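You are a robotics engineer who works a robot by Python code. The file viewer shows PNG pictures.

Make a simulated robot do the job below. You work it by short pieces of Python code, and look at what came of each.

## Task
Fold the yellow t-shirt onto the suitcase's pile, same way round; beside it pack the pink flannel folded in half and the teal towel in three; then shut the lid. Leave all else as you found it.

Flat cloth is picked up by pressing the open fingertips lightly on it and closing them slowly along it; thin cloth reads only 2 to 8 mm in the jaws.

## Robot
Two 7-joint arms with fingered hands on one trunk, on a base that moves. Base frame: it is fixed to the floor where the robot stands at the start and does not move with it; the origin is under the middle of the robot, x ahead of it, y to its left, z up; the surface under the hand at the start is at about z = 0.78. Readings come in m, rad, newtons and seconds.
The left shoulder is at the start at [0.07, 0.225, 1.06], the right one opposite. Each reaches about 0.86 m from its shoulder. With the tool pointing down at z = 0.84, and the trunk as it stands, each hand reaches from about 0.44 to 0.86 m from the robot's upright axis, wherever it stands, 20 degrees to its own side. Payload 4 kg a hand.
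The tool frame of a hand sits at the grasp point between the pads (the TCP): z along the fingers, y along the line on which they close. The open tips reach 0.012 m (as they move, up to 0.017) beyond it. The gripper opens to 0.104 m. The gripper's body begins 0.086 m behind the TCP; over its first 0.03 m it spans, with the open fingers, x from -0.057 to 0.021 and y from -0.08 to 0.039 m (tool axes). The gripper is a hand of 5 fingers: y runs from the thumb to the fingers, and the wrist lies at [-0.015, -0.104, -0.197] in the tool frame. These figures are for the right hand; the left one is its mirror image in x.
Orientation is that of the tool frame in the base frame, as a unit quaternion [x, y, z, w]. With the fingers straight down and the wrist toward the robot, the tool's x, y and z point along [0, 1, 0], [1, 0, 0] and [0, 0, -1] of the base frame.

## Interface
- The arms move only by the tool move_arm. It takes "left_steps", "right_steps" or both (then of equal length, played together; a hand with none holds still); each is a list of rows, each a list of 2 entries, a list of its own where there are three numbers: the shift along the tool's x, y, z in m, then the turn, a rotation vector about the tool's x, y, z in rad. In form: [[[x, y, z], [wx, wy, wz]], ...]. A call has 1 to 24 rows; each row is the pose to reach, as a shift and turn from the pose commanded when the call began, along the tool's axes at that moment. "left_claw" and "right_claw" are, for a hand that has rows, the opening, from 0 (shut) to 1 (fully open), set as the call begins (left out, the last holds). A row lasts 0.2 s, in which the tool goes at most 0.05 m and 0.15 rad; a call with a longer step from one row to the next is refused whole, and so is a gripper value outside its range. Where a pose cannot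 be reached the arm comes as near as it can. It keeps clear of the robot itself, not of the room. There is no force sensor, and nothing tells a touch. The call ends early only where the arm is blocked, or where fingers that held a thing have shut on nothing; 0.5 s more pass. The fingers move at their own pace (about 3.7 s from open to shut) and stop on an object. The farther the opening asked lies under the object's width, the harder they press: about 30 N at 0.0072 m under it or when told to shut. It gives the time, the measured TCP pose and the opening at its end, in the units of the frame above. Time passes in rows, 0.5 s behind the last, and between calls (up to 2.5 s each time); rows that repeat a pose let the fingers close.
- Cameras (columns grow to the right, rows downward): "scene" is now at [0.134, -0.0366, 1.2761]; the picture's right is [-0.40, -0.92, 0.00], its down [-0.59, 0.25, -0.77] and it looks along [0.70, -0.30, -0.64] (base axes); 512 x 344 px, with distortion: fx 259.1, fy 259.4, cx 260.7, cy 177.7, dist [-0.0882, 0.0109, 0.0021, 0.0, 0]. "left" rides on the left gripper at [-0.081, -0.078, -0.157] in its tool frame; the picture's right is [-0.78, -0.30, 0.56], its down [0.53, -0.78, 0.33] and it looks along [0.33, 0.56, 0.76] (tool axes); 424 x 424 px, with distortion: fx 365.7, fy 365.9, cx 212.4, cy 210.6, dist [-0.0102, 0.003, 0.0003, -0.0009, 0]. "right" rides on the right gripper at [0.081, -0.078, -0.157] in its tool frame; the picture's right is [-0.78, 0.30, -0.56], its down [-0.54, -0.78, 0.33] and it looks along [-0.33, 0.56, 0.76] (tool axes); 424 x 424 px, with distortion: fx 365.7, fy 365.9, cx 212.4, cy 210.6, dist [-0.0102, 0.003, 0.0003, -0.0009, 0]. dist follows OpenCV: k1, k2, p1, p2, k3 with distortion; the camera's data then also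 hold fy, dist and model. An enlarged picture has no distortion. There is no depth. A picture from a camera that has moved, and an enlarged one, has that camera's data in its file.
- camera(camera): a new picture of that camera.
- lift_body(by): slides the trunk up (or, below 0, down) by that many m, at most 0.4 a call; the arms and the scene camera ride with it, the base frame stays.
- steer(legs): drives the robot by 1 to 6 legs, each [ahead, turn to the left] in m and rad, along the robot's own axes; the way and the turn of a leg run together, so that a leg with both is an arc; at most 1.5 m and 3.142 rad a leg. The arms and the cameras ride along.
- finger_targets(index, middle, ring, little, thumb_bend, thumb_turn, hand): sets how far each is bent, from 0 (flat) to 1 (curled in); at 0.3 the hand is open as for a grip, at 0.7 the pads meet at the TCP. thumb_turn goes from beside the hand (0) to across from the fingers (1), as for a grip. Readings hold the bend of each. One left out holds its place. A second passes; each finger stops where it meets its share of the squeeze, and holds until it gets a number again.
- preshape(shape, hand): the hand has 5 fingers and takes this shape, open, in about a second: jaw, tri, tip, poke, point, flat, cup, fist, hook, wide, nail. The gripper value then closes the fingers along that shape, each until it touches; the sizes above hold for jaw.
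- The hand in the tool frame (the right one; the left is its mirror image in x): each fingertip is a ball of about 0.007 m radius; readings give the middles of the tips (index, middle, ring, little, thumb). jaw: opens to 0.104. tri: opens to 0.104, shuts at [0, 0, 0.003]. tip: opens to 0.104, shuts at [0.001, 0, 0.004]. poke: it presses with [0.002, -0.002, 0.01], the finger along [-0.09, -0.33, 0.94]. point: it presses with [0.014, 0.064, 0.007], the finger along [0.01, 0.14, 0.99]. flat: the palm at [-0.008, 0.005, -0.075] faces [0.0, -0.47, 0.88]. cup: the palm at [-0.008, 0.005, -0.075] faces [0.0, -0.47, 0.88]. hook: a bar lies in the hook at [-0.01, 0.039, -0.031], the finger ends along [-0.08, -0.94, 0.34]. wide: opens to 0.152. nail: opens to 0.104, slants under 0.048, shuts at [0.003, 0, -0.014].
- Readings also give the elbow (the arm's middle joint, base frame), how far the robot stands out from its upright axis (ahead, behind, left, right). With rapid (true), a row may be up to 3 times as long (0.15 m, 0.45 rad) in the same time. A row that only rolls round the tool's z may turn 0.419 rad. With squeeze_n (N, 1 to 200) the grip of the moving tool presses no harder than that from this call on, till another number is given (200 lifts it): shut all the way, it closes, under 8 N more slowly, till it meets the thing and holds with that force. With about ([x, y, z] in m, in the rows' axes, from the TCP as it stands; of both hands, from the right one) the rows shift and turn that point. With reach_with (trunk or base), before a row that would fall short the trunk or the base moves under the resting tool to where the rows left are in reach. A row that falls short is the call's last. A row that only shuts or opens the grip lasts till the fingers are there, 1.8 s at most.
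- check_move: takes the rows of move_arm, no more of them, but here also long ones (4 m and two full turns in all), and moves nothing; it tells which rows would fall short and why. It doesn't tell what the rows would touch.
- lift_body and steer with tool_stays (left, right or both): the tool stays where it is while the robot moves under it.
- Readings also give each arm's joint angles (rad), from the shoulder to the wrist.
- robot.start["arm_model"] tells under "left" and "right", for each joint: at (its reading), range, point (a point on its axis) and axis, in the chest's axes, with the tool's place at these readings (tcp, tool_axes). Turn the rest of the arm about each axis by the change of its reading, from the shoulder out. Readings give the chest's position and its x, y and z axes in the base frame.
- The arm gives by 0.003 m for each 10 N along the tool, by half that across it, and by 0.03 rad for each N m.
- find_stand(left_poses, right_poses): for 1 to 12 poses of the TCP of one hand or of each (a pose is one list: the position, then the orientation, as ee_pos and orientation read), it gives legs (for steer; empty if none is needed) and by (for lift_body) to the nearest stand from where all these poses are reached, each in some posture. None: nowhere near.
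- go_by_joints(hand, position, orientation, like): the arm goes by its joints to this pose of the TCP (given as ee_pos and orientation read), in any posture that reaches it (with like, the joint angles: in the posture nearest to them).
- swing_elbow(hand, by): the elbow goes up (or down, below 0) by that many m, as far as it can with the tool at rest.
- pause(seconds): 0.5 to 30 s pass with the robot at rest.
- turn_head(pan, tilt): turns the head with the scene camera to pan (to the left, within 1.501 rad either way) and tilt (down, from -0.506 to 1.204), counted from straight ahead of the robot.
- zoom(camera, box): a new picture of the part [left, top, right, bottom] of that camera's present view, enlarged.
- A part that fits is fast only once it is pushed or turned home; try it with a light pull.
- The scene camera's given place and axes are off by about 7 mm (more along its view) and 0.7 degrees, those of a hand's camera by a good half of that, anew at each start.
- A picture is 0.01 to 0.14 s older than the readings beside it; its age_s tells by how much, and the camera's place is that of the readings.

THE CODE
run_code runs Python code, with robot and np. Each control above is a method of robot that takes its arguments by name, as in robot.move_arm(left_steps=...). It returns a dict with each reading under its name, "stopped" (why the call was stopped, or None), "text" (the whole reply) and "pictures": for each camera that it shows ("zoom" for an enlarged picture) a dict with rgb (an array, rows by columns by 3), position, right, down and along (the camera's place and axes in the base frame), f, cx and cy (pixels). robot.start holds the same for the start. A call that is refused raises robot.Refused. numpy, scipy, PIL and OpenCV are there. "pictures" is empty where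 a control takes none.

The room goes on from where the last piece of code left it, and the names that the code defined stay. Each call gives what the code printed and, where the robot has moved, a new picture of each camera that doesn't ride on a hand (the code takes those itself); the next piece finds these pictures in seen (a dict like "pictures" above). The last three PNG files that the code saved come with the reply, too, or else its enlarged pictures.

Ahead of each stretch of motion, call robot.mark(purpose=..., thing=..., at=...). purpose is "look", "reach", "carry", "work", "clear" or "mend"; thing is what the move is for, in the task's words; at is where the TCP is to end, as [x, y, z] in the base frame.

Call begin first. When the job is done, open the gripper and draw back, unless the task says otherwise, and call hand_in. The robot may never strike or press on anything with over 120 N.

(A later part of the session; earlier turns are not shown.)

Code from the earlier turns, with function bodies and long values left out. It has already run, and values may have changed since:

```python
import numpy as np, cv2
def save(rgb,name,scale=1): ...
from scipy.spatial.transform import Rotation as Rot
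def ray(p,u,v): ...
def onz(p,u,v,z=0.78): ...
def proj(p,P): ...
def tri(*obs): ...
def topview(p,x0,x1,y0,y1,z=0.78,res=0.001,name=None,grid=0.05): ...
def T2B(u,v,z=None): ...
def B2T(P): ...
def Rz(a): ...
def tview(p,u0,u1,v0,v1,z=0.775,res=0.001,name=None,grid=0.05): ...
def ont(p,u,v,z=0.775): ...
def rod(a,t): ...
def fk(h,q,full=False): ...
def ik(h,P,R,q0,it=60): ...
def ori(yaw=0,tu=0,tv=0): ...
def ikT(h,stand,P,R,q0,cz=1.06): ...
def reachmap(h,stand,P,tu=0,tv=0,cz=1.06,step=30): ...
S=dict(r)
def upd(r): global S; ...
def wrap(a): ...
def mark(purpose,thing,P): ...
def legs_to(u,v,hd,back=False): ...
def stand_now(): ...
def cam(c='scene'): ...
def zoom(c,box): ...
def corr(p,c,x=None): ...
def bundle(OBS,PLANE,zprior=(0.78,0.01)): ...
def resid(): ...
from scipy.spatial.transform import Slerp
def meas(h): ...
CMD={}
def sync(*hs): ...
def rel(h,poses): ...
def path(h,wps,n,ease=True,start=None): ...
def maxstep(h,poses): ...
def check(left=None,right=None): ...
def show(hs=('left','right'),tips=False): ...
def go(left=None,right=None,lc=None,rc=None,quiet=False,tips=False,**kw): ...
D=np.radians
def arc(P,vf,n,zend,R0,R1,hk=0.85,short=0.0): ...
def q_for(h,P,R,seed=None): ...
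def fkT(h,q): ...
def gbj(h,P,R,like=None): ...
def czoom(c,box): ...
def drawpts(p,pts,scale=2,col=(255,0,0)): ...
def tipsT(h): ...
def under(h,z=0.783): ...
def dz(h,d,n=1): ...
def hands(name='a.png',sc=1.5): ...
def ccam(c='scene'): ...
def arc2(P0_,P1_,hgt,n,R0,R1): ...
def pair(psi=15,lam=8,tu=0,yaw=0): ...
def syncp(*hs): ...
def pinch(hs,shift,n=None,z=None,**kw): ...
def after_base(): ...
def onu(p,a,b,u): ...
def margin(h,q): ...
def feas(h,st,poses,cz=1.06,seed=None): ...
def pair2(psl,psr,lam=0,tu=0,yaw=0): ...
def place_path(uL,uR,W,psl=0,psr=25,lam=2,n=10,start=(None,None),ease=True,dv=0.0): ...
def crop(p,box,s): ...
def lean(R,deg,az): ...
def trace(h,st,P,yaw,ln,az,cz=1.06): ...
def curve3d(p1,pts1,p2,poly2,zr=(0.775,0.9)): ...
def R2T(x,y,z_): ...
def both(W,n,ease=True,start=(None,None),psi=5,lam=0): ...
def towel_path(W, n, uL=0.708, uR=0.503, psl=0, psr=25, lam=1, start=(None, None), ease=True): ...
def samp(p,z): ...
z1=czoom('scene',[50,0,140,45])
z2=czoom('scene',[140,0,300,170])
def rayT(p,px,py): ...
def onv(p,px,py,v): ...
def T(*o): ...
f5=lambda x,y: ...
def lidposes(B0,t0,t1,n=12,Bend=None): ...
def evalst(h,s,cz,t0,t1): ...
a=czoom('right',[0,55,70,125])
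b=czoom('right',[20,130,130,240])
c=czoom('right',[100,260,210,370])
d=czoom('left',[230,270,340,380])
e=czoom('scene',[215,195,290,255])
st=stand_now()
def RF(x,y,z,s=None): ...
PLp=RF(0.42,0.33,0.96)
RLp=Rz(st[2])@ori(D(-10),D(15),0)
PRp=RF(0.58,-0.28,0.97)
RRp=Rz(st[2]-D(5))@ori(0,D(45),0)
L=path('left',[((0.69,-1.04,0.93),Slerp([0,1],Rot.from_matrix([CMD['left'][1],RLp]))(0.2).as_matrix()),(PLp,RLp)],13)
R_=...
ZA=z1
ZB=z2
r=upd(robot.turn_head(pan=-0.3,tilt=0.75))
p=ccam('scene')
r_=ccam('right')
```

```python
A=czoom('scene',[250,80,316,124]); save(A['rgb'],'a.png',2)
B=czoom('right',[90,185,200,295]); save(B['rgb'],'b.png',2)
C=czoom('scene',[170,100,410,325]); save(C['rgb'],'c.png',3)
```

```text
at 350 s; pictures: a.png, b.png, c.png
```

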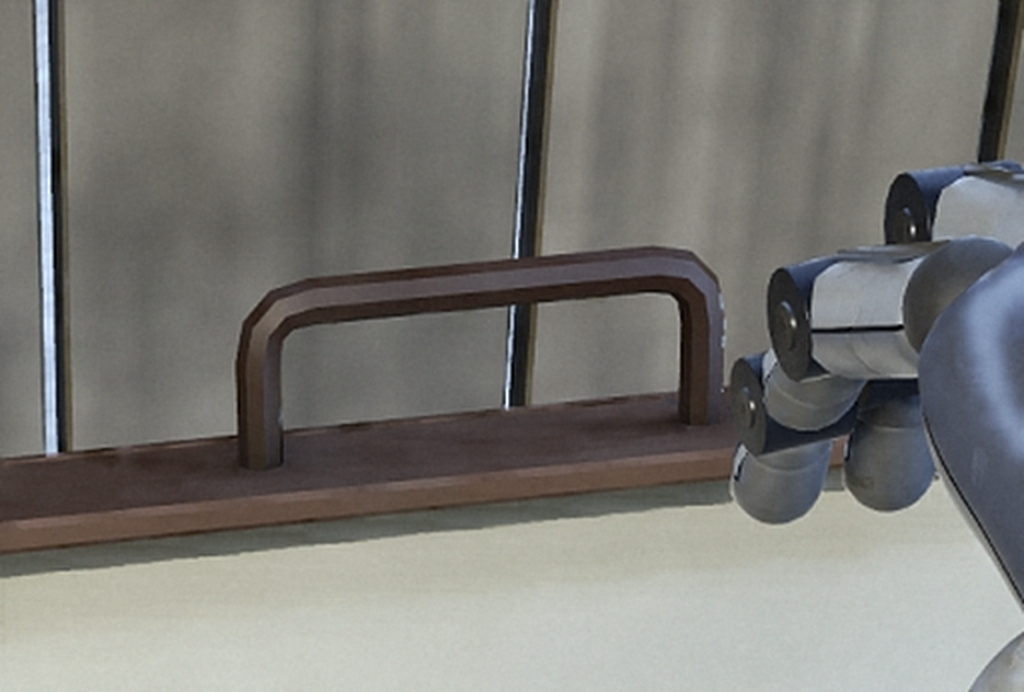

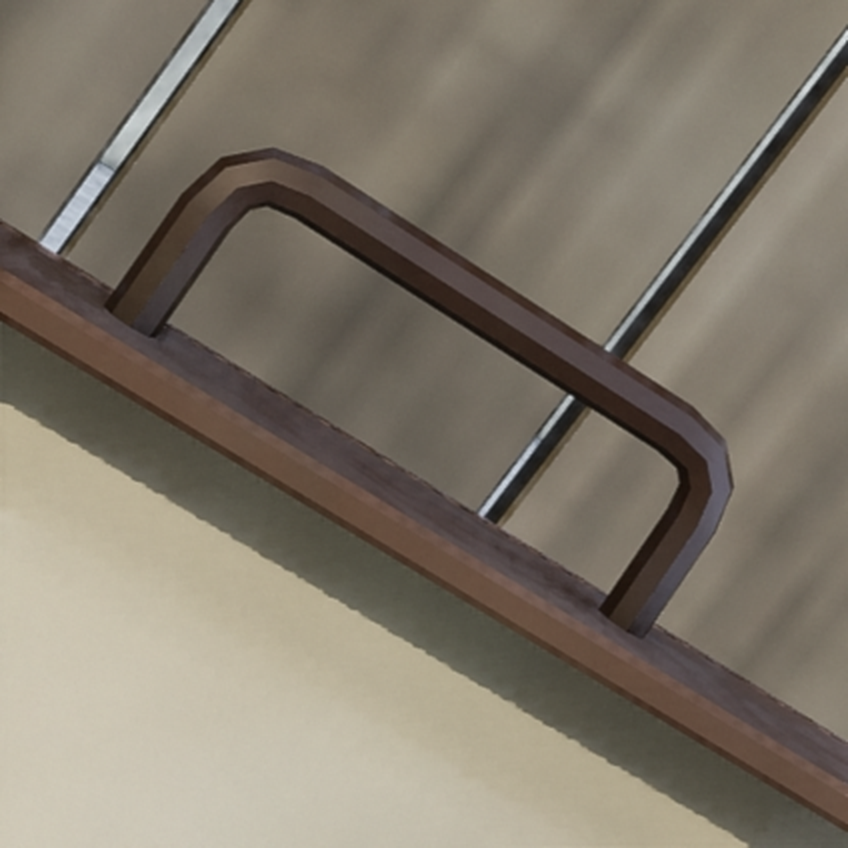

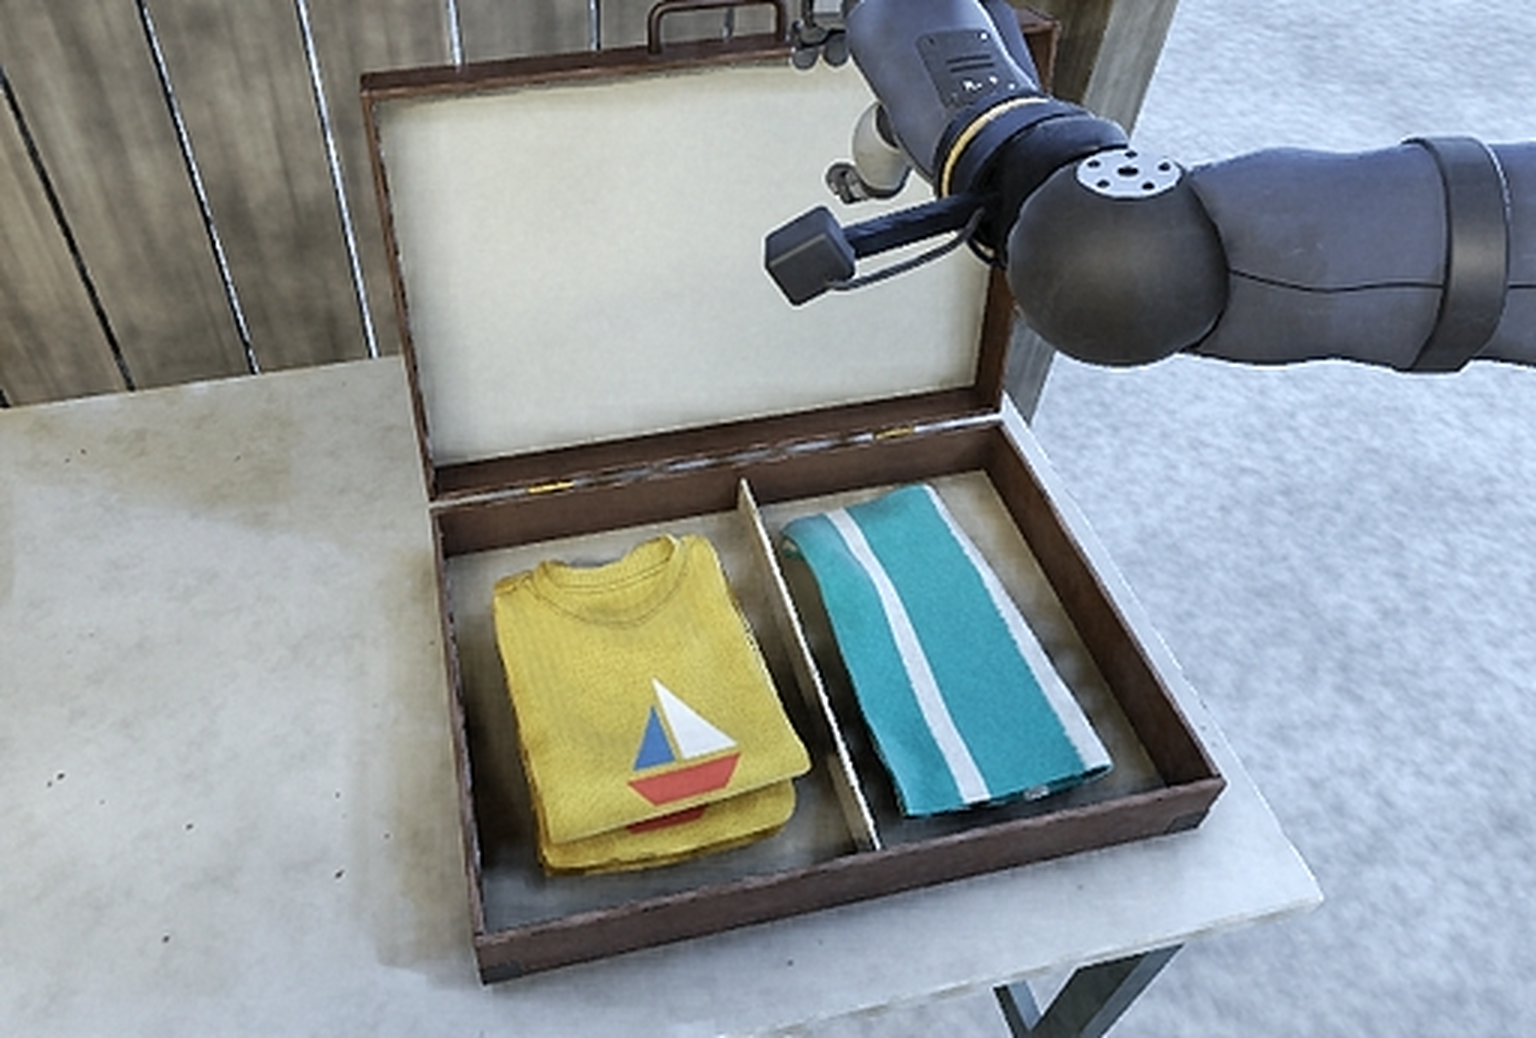

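```python
fa=lambda x,y:(A,x/2,y/2); fb=lambda x,y:(B,x/2,y/2); fz=lambda x,y:(ZA,x/2,y/2); fc=lambda x,y:(C,x/3,y/3)
for n_,a_,b_,z_ in [('corner L',(278,307),(244,180),(242,150)),('corner R',(686,275),(702,458),(724,131)),('foot L',(261,462),(134,320),None),('foot R',(700,418),(628,622),None)]:
    print(n_,'A+B',T(fa(*a_),fb(*b_)),'| A+Z',T(fa(*a_),fz(*z_)) if z_ else '')
for n_,px in [('box FL',(476,937)),('box FR',(1226,780)),('box BL',(431,509)),('box BR',(1000,421)),('hinge L',(551,487)),('hinge R',(894,432))]:
    print(n_,ont(C,px[0]/3,px[1]/3,0.849))
for n_,px in [('box FL foot',(484,983)),('box FR foot',(1199,826))]:
    print(n_,ont(C,px[0]/3,px[1]/3,0.7815))
print('lid TR',T(fc(1057,22),(ZB,458/2,30/2)))
print('box BR',T(fc(1000,421),(ZB,566/2,556/2)))
H1=czoom('scene',[205,190,265,230]); H2=czoom('scene',[305,175,365,215]); save(np.vstack([H1['rgb'],H2['rgb']]),'hh.png',2)
```

```text
corner L A+B (array([ 0.9128, -0.9707,  1.2388]), array([0.0013, 0.0013])) | A+Z (array([ 0.9148, -0.9735,  1.2388]), array([0.0013, 0.0013]))
corner R A+B (array([ 0.9001, -1.0585,  1.2437]), array([0.0002, 0.0002])) | A+Z (array([ 0.9121, -1.0653,  1.238 ]), array([0.0022, 0.0022]))
foot L A+B (array([ 0.8979, -0.9658,  1.2123]), array([0.001, 0.001])) | A+Z 
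foot R A+B (array([ 0.8894, -1.0616,  1.2155]), array([0.0006, 0.0006])) | A+Z 
box FL [ 0.4395 -0.7432  0.849 ]
box FR [ 0.4309 -1.28    0.849 ]
box BL [ 0.8014 -0.7464  0.849 ]
box BR [ 0.7929 -1.28    0.849 ]
hinge L [ 0.8036 -0.8532  0.849 ]
hinge R [ 0.801  -1.1771  0.849 ]
box FL foot [ 0.4341 -0.7417  0.7815]
box FR foot [ 0.4276 -1.2821  0.7815]
lid TR (array([ 0.8787, -1.2837,  1.2108]), array([0.0012, 0.0012]))
box BR (array([ 0.789 , -1.2767,  0.8538]), array([0.0002, 0.0002]))
at 350 s; pictures: hh.png
```

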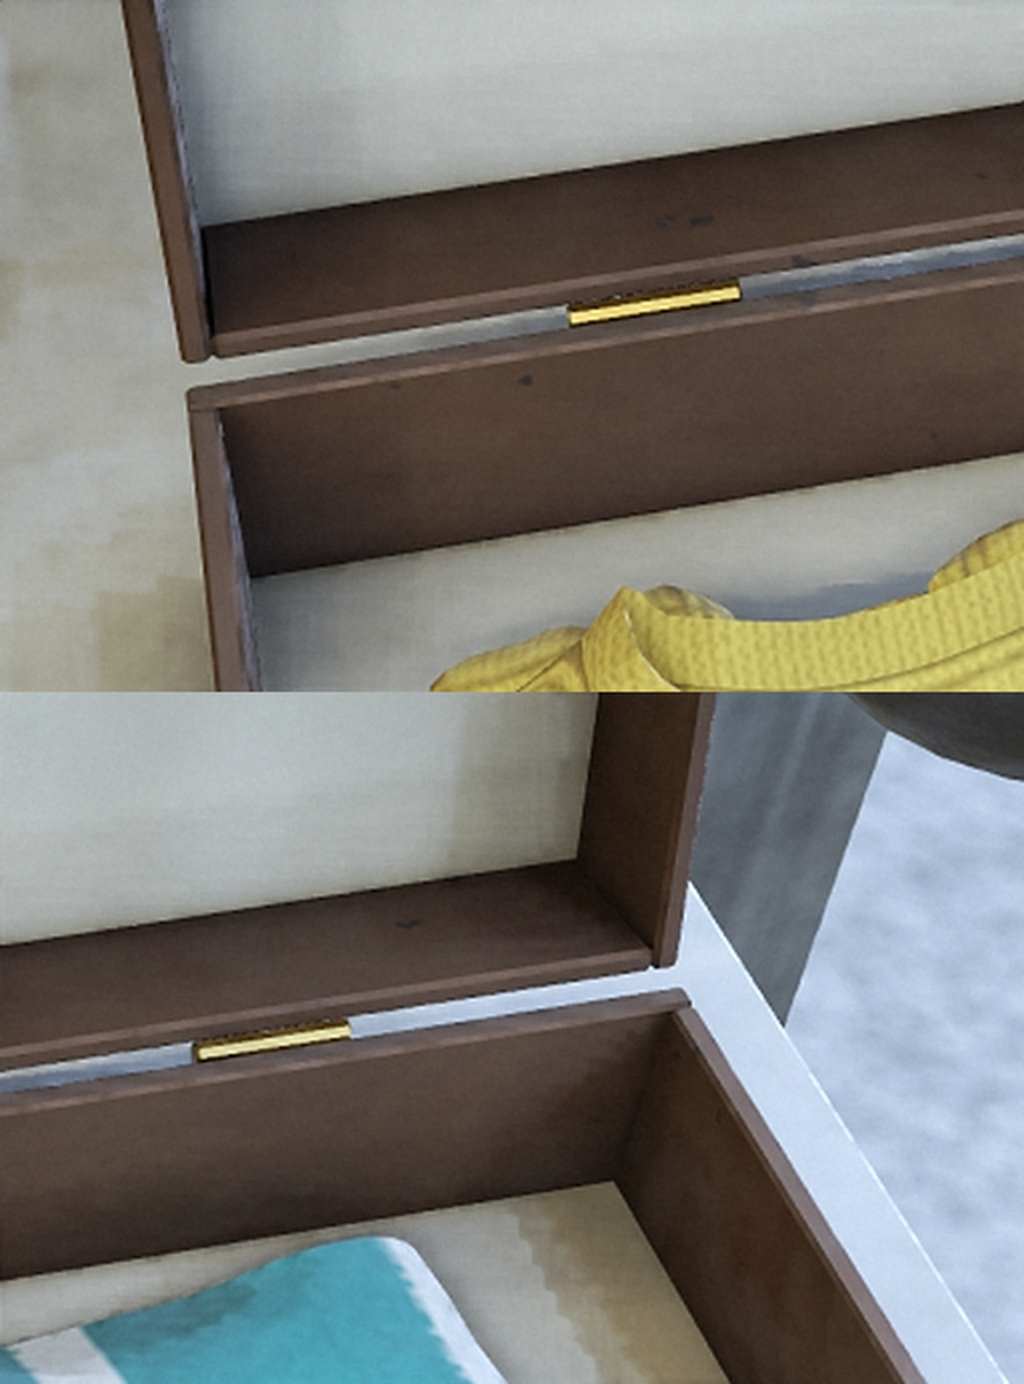

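```python
HG=np.array([0.802,-1.0125,0.849]); YW=D(-0.6)
EU=np.array([np.cos(YW),np.sin(YW),0]); EZ=np.array([0,0,1.])
def barpos(a,r): return HG+r*(-np.cos(a)*EU+np.sin(a)*EZ)
def gpose(a,r,t,deep=0.006,dv=0.0):
    R=Rz(YW)@ori(0,D(t),0); return barpos(a,r)+deep*R[:,2]+np.array([0,dv,0]),R
BAR=np.array([0.908,-1.015,1.242]); d=BAR-HG; r0=np.hypot(d@EU,d[2]); a0=np.arctan2(d[2],-(d@EU)); print(r0,np.degrees(a0))
G=gpose(a0,r0,35); PRE=(G[0]-0.06*G[1][:,2],G[1])
arc=[gpose(a,r0,t) for a,t in zip(np.linspace(a0,D(3),16),np.linspace(35,55,16))]
t=check(None,[PRE]+arc)['text']
f=feas('right',stand_now(),arc,1.407,seed=S['right_joint angles']); print(f[0] if f else None)
if f:
    for q,e,w in f[1][::3]: print(np.round(q,2),e,w)
```

```text
0.4070495280753866 105.09739471846949
every row is in reach
right fingertips at the last pose, as now bent (base frame): [[0.22, -1.062, 0.891], [0.216, -1.08, 0.891], [0.143, -1.081, 0.893], [0.136, -1.091, 0.896], [0.18, -1.063, 0.838]]
0.2002417354065691
[ 1.65  0.47 -2.13  0.74  0.58 -0.28  1.53] [ 0.4198 -1.0926  1.419 ] [ 0.7126 -1.0265  1.3387]
[ 1.59  0.96 -1.8   1.65  0.12 -0.78  1.64] [ 0.336  -1.2262  1.4055] [ 0.5626 -1.0249  1.3373]
[ 1.32  1.22 -1.72  2.16 -0.24 -1.07  1.78] [ 0.2625 -1.2776  1.3716] [ 0.4183 -1.0234  1.2844]
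[ 0.88  1.27 -1.77  2.31 -0.79 -1.34  2.  ] [ 0.2244 -1.2873  1.3295] [ 0.2972 -1.0221  1.185 ]
[ 0.43  1.07 -1.75  2.02 -1.21 -1.55  2.2 ] [ 0.2041 -1.2609  1.2474] [ 0.214  -1.0212  1.05  ]
[ 0.15  0.74 -1.6   1.38 -1.41 -1.57  2.49] [ 0.1653 -1.192   1.1534] [ 0.1788 -1.0209  0.8945]
at 350 s; pictures: scene
```

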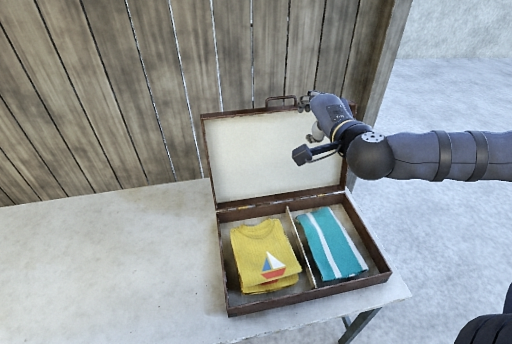

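```python
PRE=(G[0]-0.05*G[1][:,2],G[1])
R_=path('right',[((0.80,-1.012,1.312),Rz(YW)@ori(0,D(37),0)),PRE],9)
mark('reach','suitcase lid',G[0])
go(None,R_,rc=0.03,tips=True)
B2=ccam('right'); 
pts=[BAR,BAR+[0,0.045,0],BAR-[0,0.045,0]]
save(drawpts(B2,pts,2),'b.png')
B3=czoom('right',[80,160,330,410]); save(drawpts(B3,pts,2),'b3.png')
```

```text
right at [ 0.8826 -1.0144  1.2779] err mm [-0.2 -1.1 -0.1] rot [ 0.003 -0.004  0.001] open 0.0278 q [1.761, 0.604, -2.091, 1.011, 0.557, -0.414, 1.497] elb [ 0.4003 -1.1327  1.45  ]
   tips [[0.0097, 0.0226, 0.0031], [-0.0087, 0.0219, 0.0041], [-0.0257, -0.0068, -0.055], [0.0001, -0.0221, 0.0033]] z [1.2814 1.2802 1.3118 1.3168 1.2555]
at 352 s; pictures: scene, b.png, b3.png
```

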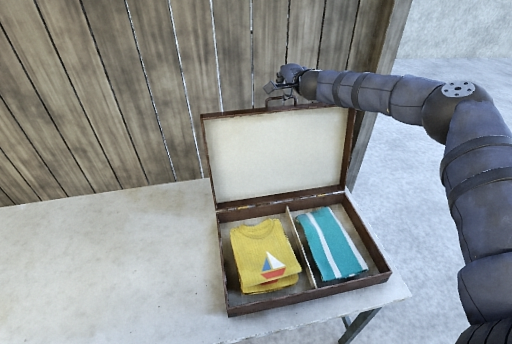

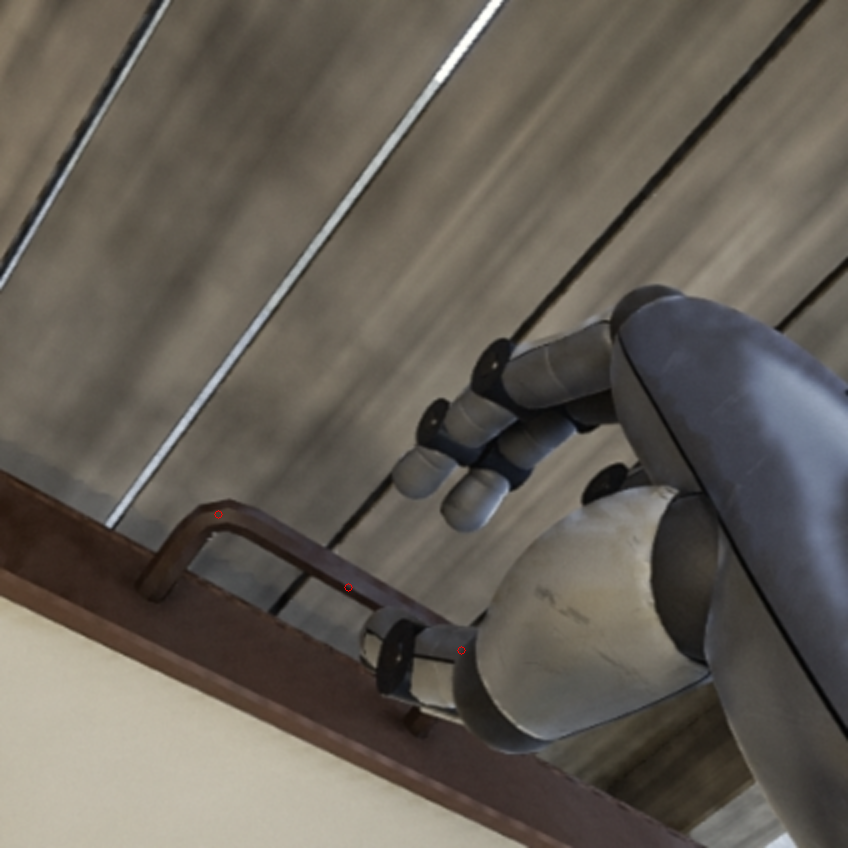

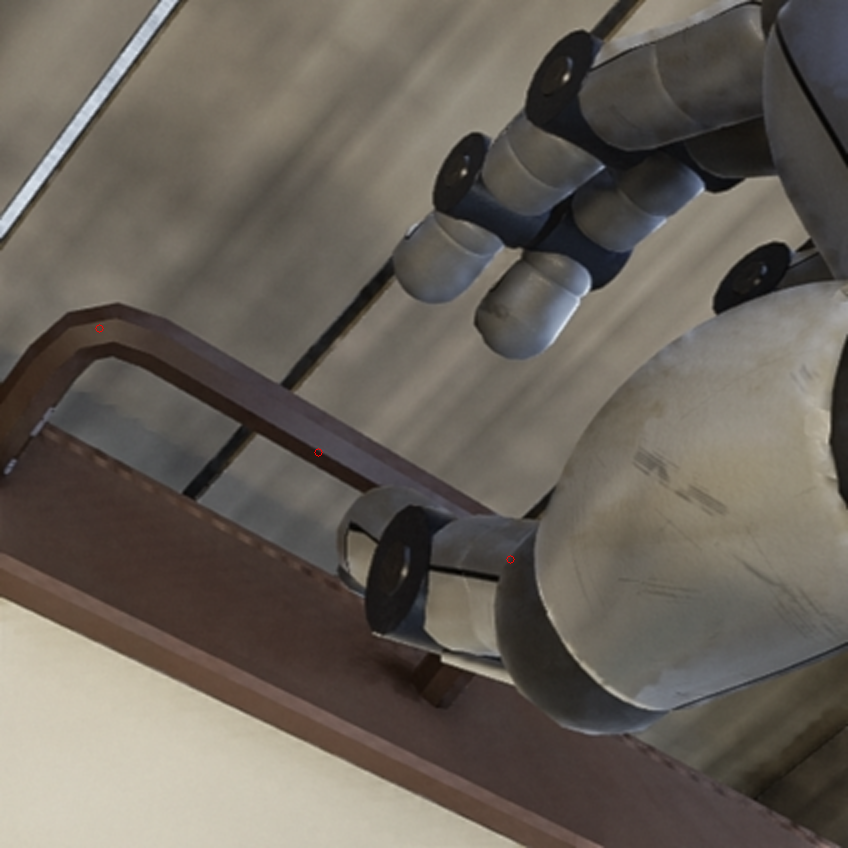

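```python
def line2(*obs):
    Am=[];bm=[]
    for p,x,y in obs:
        o,d=rayT(p,x,y); n=np.array([-d[2],d[0]]); n/=np.linalg.norm(n); Am.append(n); bm.append(n@o[[0,2]])
    s=np.linalg.lstsq(np.array(Am),np.array(bm),rcond=None)[0]; return s,np.array(Am)@s-np.array(bm)
o1=(B,480/2,305/2); o2=(B3,318/2,436/2); o3=(A,480/2,285/2); o4=(ZA,470/2,132/2)
print(line2(o1,o2),line2(o1,o2,o3),line2(o1,o2,o3,o4))
print(T(fb(244,180),(B2,217/2,516/2)), T(fb(134,320),(B2,150/2,590/2)), T(fb(628,622),(B2,419/2,727/2)))
```

```text
(array([0.9123, 1.2419]), array([-0., -0.])) (array([0.9113, 1.2418]), array([-0.0004, -0.0007,  0.0011])) (array([0.9134, 1.2407]), array([-0.0009, -0.0004,  0.001 ,  0.0003]))
(array([ 0.9116, -0.9702,  1.2387]), array([0.0007, 0.0007])) (array([ 0.9049, -0.9675,  1.2103]), array([0., 0.])) (array([ 0.904 , -1.0674,  1.2103]), array([0.0001, 0.0001]))
at 352 s; pictures: none, as the robot has not moved
```

```python
HG=np.array([0.804,-1.0145,0.853]); BAR=np.array([0.912,-1.0156,1.2418]); d=BAR-HG; r0=np.hypot(d@EU,d[2]); a0=np.arctan2(d[2],-(d@EU)); print(r0,np.degrees(a0))
G=gpose(a0,r0,35,0.005); print(G[0])
mark('reach','suitcase lid',G[0])
go(None,path('right',[G],3),tips=True)
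B4=czoom('right',[120,160,330,370])
go(None,[G],rc=0,tips=True,squeeze_n=30)
B5=czoom('right',[120,160,330,370]); save(np.hstack([B4['rgb'],B5['rgb']]),'b.png',1.7)
s=czoom('scene',[250,70,316,124]); save(s['rgb'],'s.png',2)
```

```text
0.40352279865974605 105.52487675091051
[ 0.9149 -1.0157  1.2377]
right at [ 0.9148 -1.0161  1.2375] err mm [-0.1 -0.4 -0.2] rot [ 0.004 -0.003  0.001] open 0.0278 q [1.627, 0.469, -2.087, 0.707, 0.614, -0.265, 1.457] elb [ 0.4205 -1.091   1.414 ]
   tips [[0.0097, 0.0226, 0.0031], [-0.0087, 0.0219, 0.0041], [-0.0257, -0.0068, -0.055], [0.0001, -0.0221, 0.0033]] z [1.241  1.2397 1.2715 1.2764 1.2151]
right at [ 0.9158 -1.0165  1.2326] err mm [ 0.9 -0.9 -5.1] rot [0.004 0.    0.001] open 0.0 q [1.618, 0.468, -2.08, 0.703, 0.6, -0.265, 1.466] elb [ 0.4205 -1.091   1.411 ]
   tips [[0.0088, 0.0017, 0.0026], [-0.01, 0.0004, 0.0005], [-0.0237, -0.0074, -0.0597], [0.0, -0.005, 0.0018]] z [1.2245 1.2254 1.2702 1.276  1.2213]
at 355 s; pictures: scene, b.png, s.png
```

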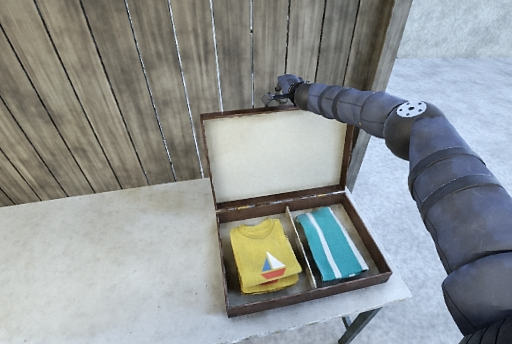

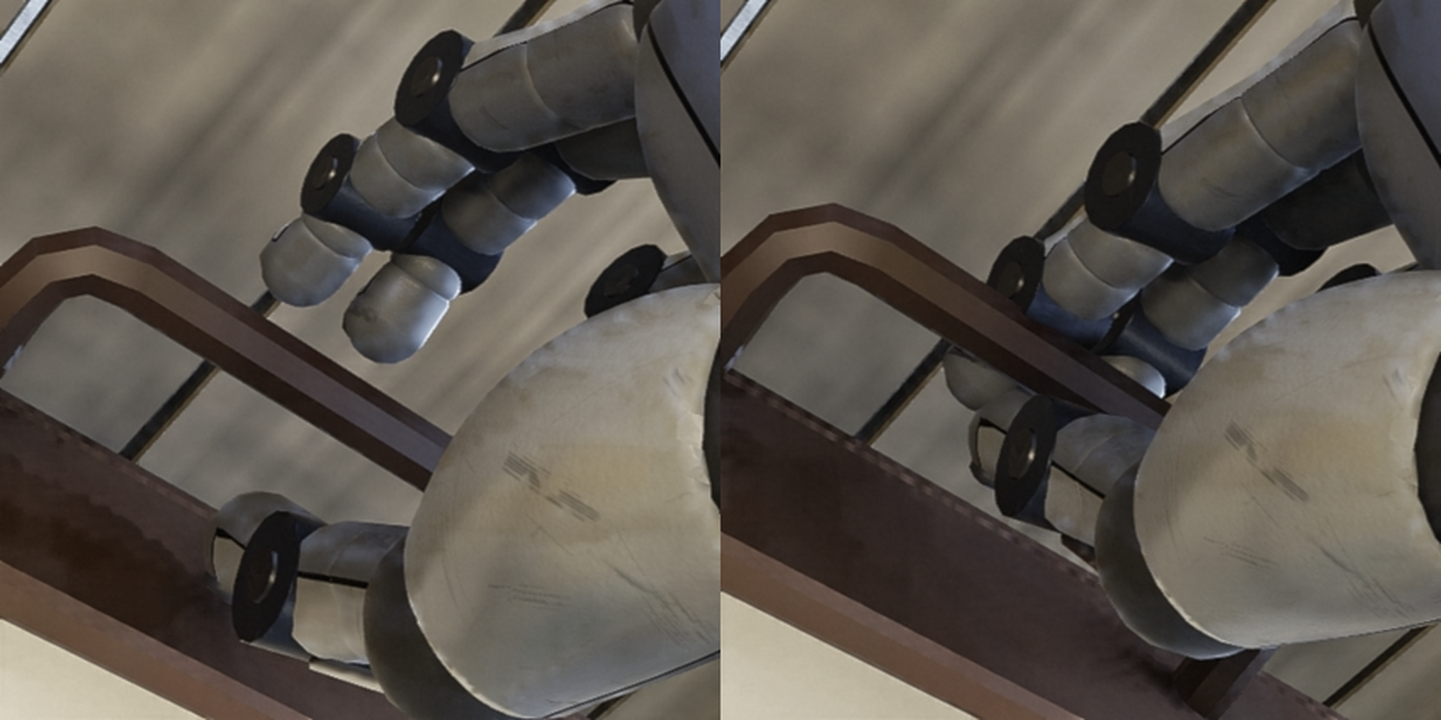

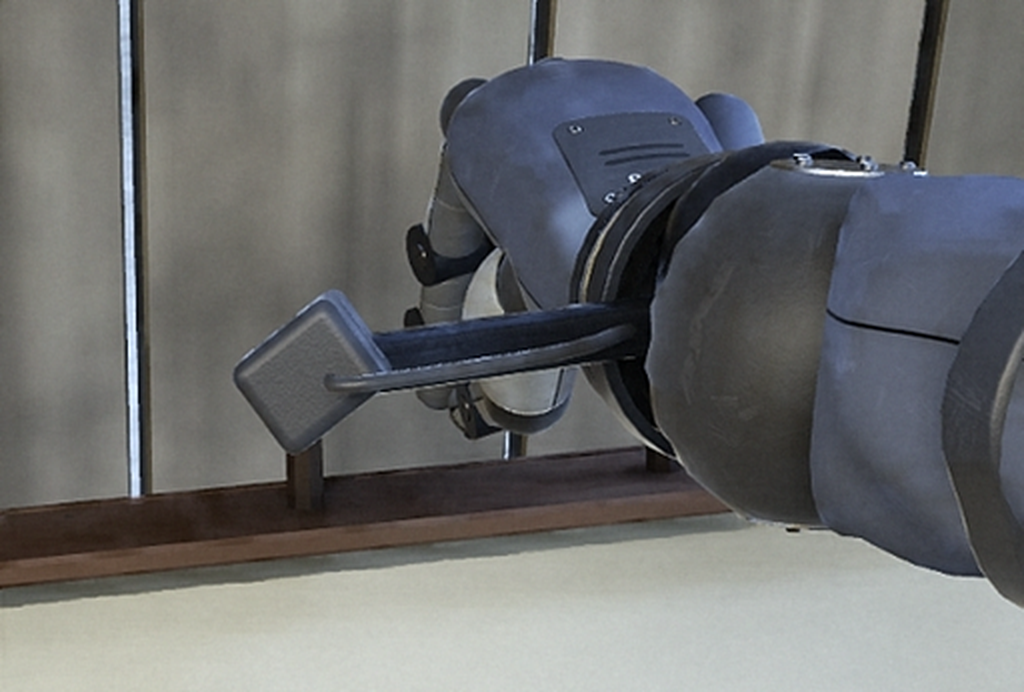

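```python
def gp(a,r=None,off=(0.002,-0.0115)):
    t=35+20*(a0-a)/(a0-D(3)); R=Rz(YW)@ori(0,D(t),0)
    return barpos(a,r or r0)-off[0]*R[:,1]-off[1]*R[:,2],R
def sweep(aa,ab,n,r=None,e=0.5):
    t=np.arange(1,n+1)/n; t=(1-e)*t+e*(0.5-0.5*np.cos(np.pi*t)); return [gp(aa+(ab-aa)*x,r) for x in t]
def report(a):
    P,R=meas('right'); e=P-CMD['right'][0]; rad=-np.cos(a)*EU+np.sin(a)*EZ; tan=np.sin(a)*EU+np.cos(a)*EZ
    print('radial err mm %.1f, opening-direction err mm %.1f, side %.1f'%(e@rad*1e3,e@tan*1e3,e[1]*1e3))
a1=D(72); R_=sweep(a0,a1,10)
mark('work','suitcase lid',gp(D(3))[0])
go(None,R_,tips=True); report(a1)
B6=czoom('right',[100,140,350,390]); save(B6['rgb'],'b.png',1.7)
C2=czoom('scene',[170,100,410,325]); save(C2['rgb'],'c.png',2)
```

```text
right at [ 0.6862 -1.0141  1.2269] err mm [ 0.8 -0.8  0.1] rot [ 0.002 -0.002 -0.005] open 0.0 q [1.611, 1.112, -1.95, 1.979, -0.103, -0.972, 1.829] elb [ 0.2977 -1.2581  1.405 ]
   tips [[0.0088, 0.0017, 0.0026], [-0.0104, -0.0022, -0.0002], [-0.0255, -0.0057, -0.0647], [-0.0002, -0.0042, 0.001]] z [1.2191 1.2186 1.2644 1.2689 1.2164]
radial err mm -0.2, opening-direction err mm 0.8, side -0.8
at 358 s; pictures: scene, b.png, c.png
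```

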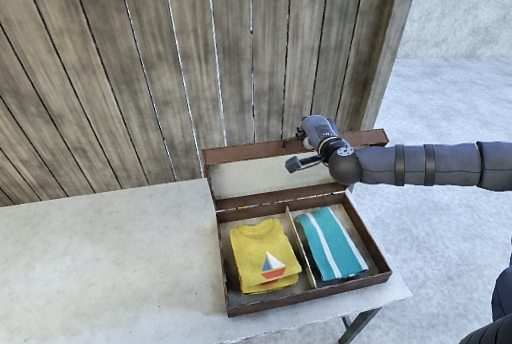

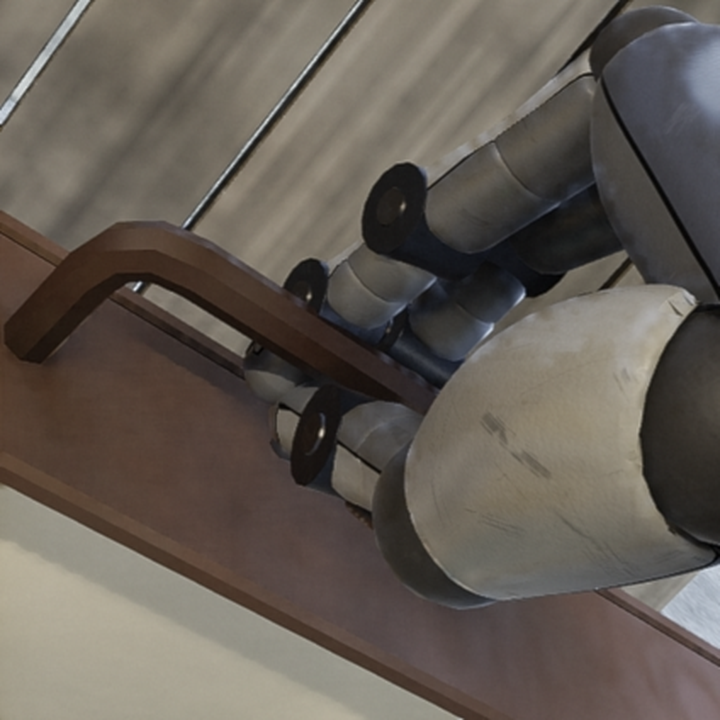

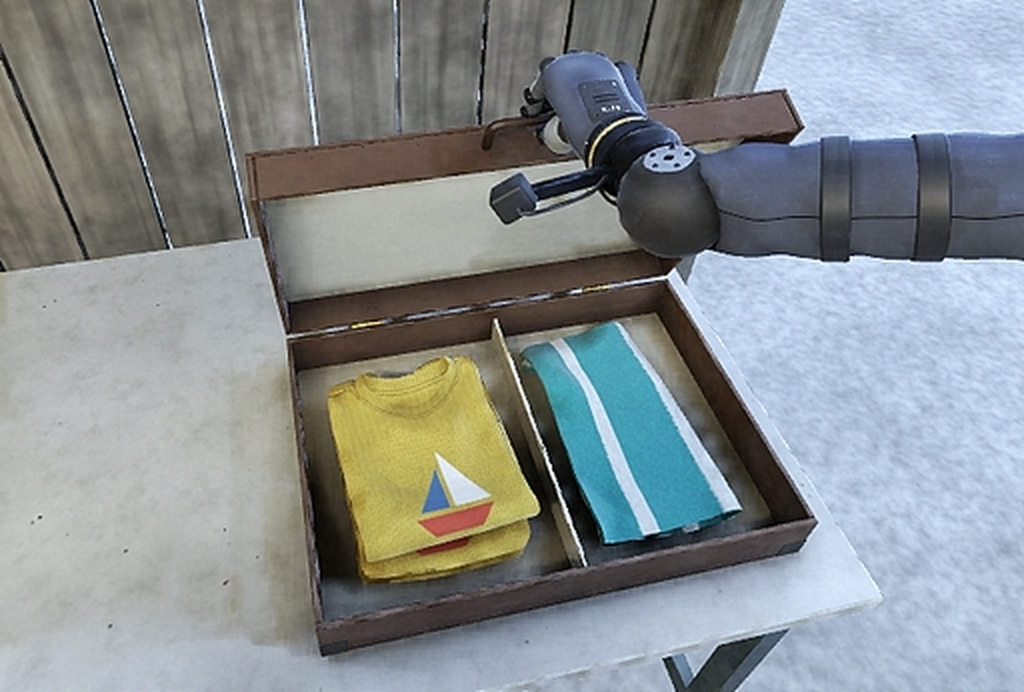

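```python
a2=D(9); R_=sweep(a1,a2,17)
if 'every row is in reach' in check(None,R_)['text']:
    go(None,R_,tips=True); report(a2)
    B6=ccam('right'); save(B6['rgb'],'b.png',2)
    C2=czoom('scene',[170,150,430,344]); save(C2['rgb'],'c.png',2)
```

```text
every row is in reach
right fingertips at the last pose, as now bent (base frame): [[0.214, -1.063, 0.908], [0.206, -1.081, 0.906], [0.15, -1.085, 0.942], [0.142, -1.095, 0.945], [0.207, -1.071, 0.904]]
right at [ 0.4144 -1.0107  0.9068] err mm [ 0.8 -0.2 -0.9] rot [ 0.002  0.005 -0.005] open 0.0 q [0.461, 0.817, -1.984, 1.597, -1.18, -1.724, 2.449] elb [ 0.2282 -1.2056  1.189 ]
   tips [[0.0095, 0.0006, 0.0032], [-0.0104, -0.0022, -0.0002], [-0.0255, -0.0057, -0.0647], [-0.0002, -0.0042, 0.001]] z [0.8984 0.8981 0.9336 0.9373 0.8958]
radial err mm -0.9, opening-direction err mm -0.8, side -0.2
at 362 s; pictures: scene, b.png, c.png
```

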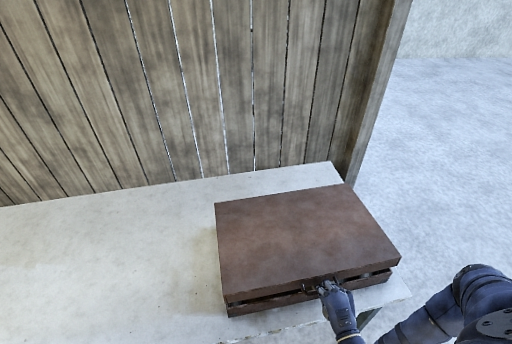

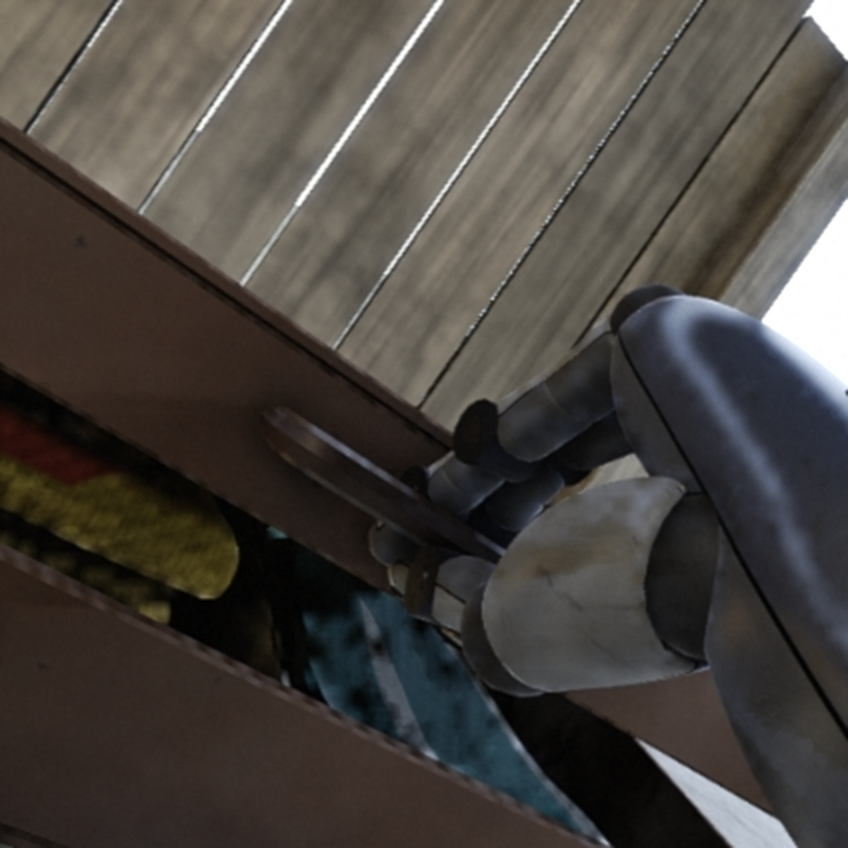

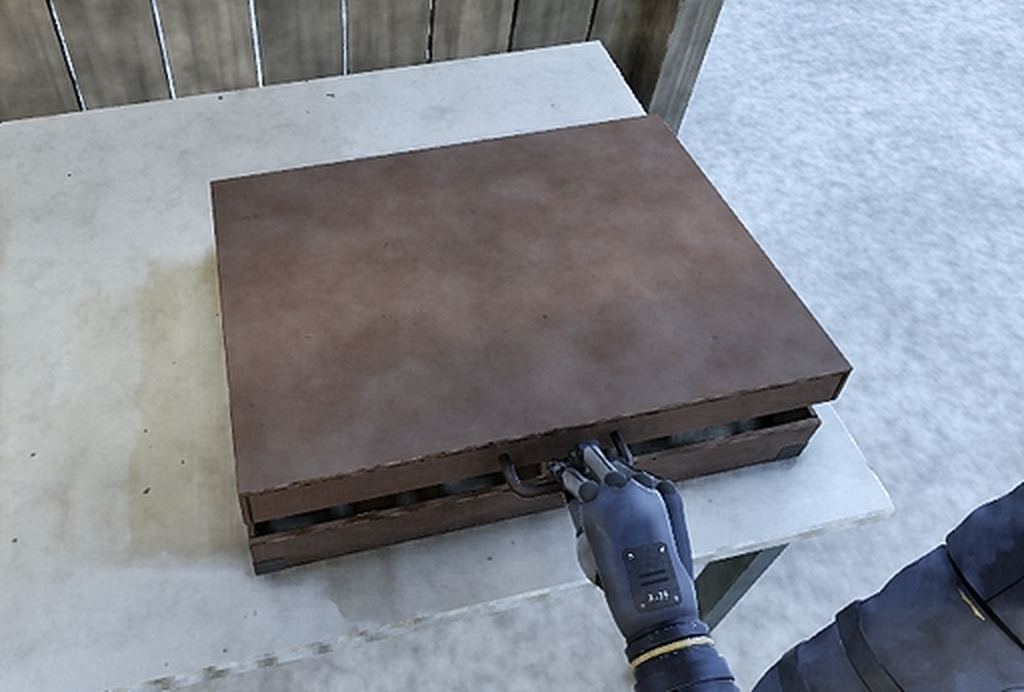

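```python
a3=D(2.0); R_=sweep(a2,a3,6,e=0.8)
go(None,R_,tips=True); report(a3)
B6=ccam('right'); save(B6['rgb'],'b.png',2)
C2=czoom('scene',[210,240,420,330]); save(C2['rgb'],'c.png',2)
```

```text
right at [ 0.411  -1.01    0.8635] err mm [1.9 0.4 4.6] rot [ 0.008 -0.002 -0.002] open 0.0 q [0.394, 0.689, -1.979, 1.344, -1.171, -1.738, 2.578] elb [ 0.2208 -1.1735  1.159 ]
   tips [[0.0092, 0.002, 0.0046], [-0.0104, -0.0007, -0.0007], [-0.0255, -0.0057, -0.0647], [0.0003, -0.0019, 0.0013]] z [0.8556 0.8562 0.8884 0.8919 0.8542]
radial err mm -1.8, opening-direction err mm 4.7, side 0.4
at 363 s; pictures: scene, b.png, c.png
```

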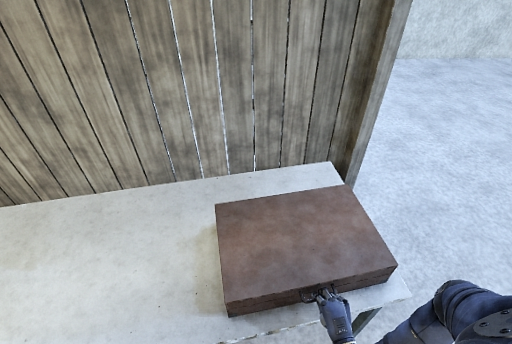

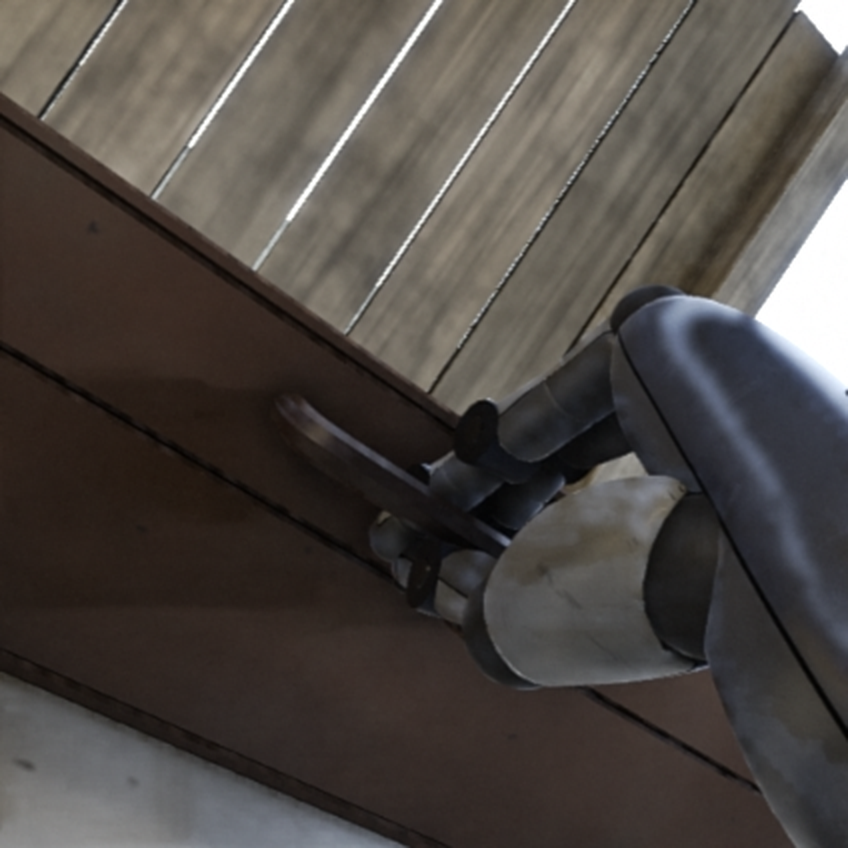

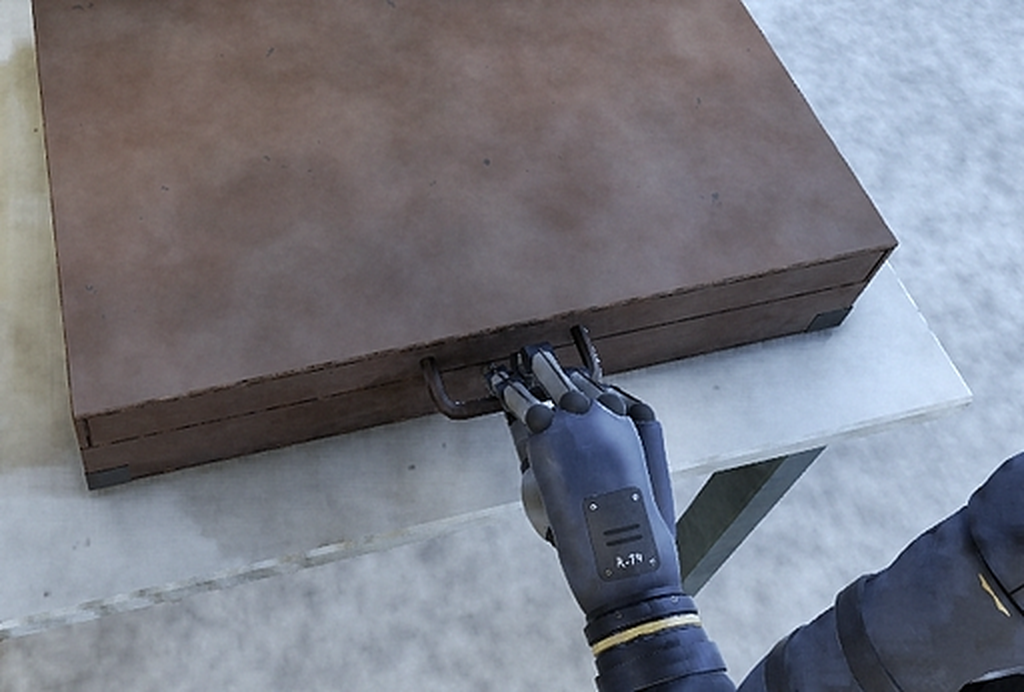

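```python
P,R=CMD['right']; P1_=np.array([0.4095,-1.0102,0.8645]); zt=R[:,2]
Rb_=Rz(YW)@ori(0,D(45),0)
rows=[(P+(P1_-P)*0.6,R),(P1_,R),(P1_-0.002*zt,R),(P1_-0.005*zt,R),(P1_-0.011*zt,R),(P1_-0.022*zt,R),(P1_-0.038*zt,R)]
rows2=path('right',[((0.335,-1.02,0.935),R),((0.29,-1.06,1.02),Rb_)],7,start=rows[-1])
if 'every row is in reach' in check(None,rows+rows2)['text']:
    mark('clear','suitcase lid',rows2[-1][0])
    go(None,rows+rows2,rc=0.08,tips=True)
    B7=ccam('right'); save(B7['rgb'],'b.png',2)
    C3=czoom('scene',[190,170,430,330]); save(C3['rgb'],'c.png',2)
    l=ccam('left'); save(l['rgb'],'l.png',1.5)
```

```text
every row is in reach
right fingertips at the last pose, as now bent (base frame): [[0.084, -1.088, 1.019], [0.075, -1.106, 1.019], [0.024, -1.11, 1.063], [0.017, -1.121, 1.066], [0.077, -1.096, 1.018]]
right at [ 0.2894 -1.0598  1.0203] err mm [-0.6  0.2  0.3] rot [ 0.002  0.002 -0.001] open 0.0812 q [0.108, 1.272, -1.829, 2.178, -1.452, -1.71, 2.271] elb [ 0.1451 -1.2956  1.291 ]
   tips [[0.0088, 0.0459, 0.0039], [-0.009, 0.0466, 0.0041], [-0.025, -0.0075, -0.0544], [0.0001, -0.0479, 0.0034]] z [1.0429 1.0433 1.0465 1.0512 0.9771]
at 367 s; pictures: scene, b.png, c.png, l.png
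```

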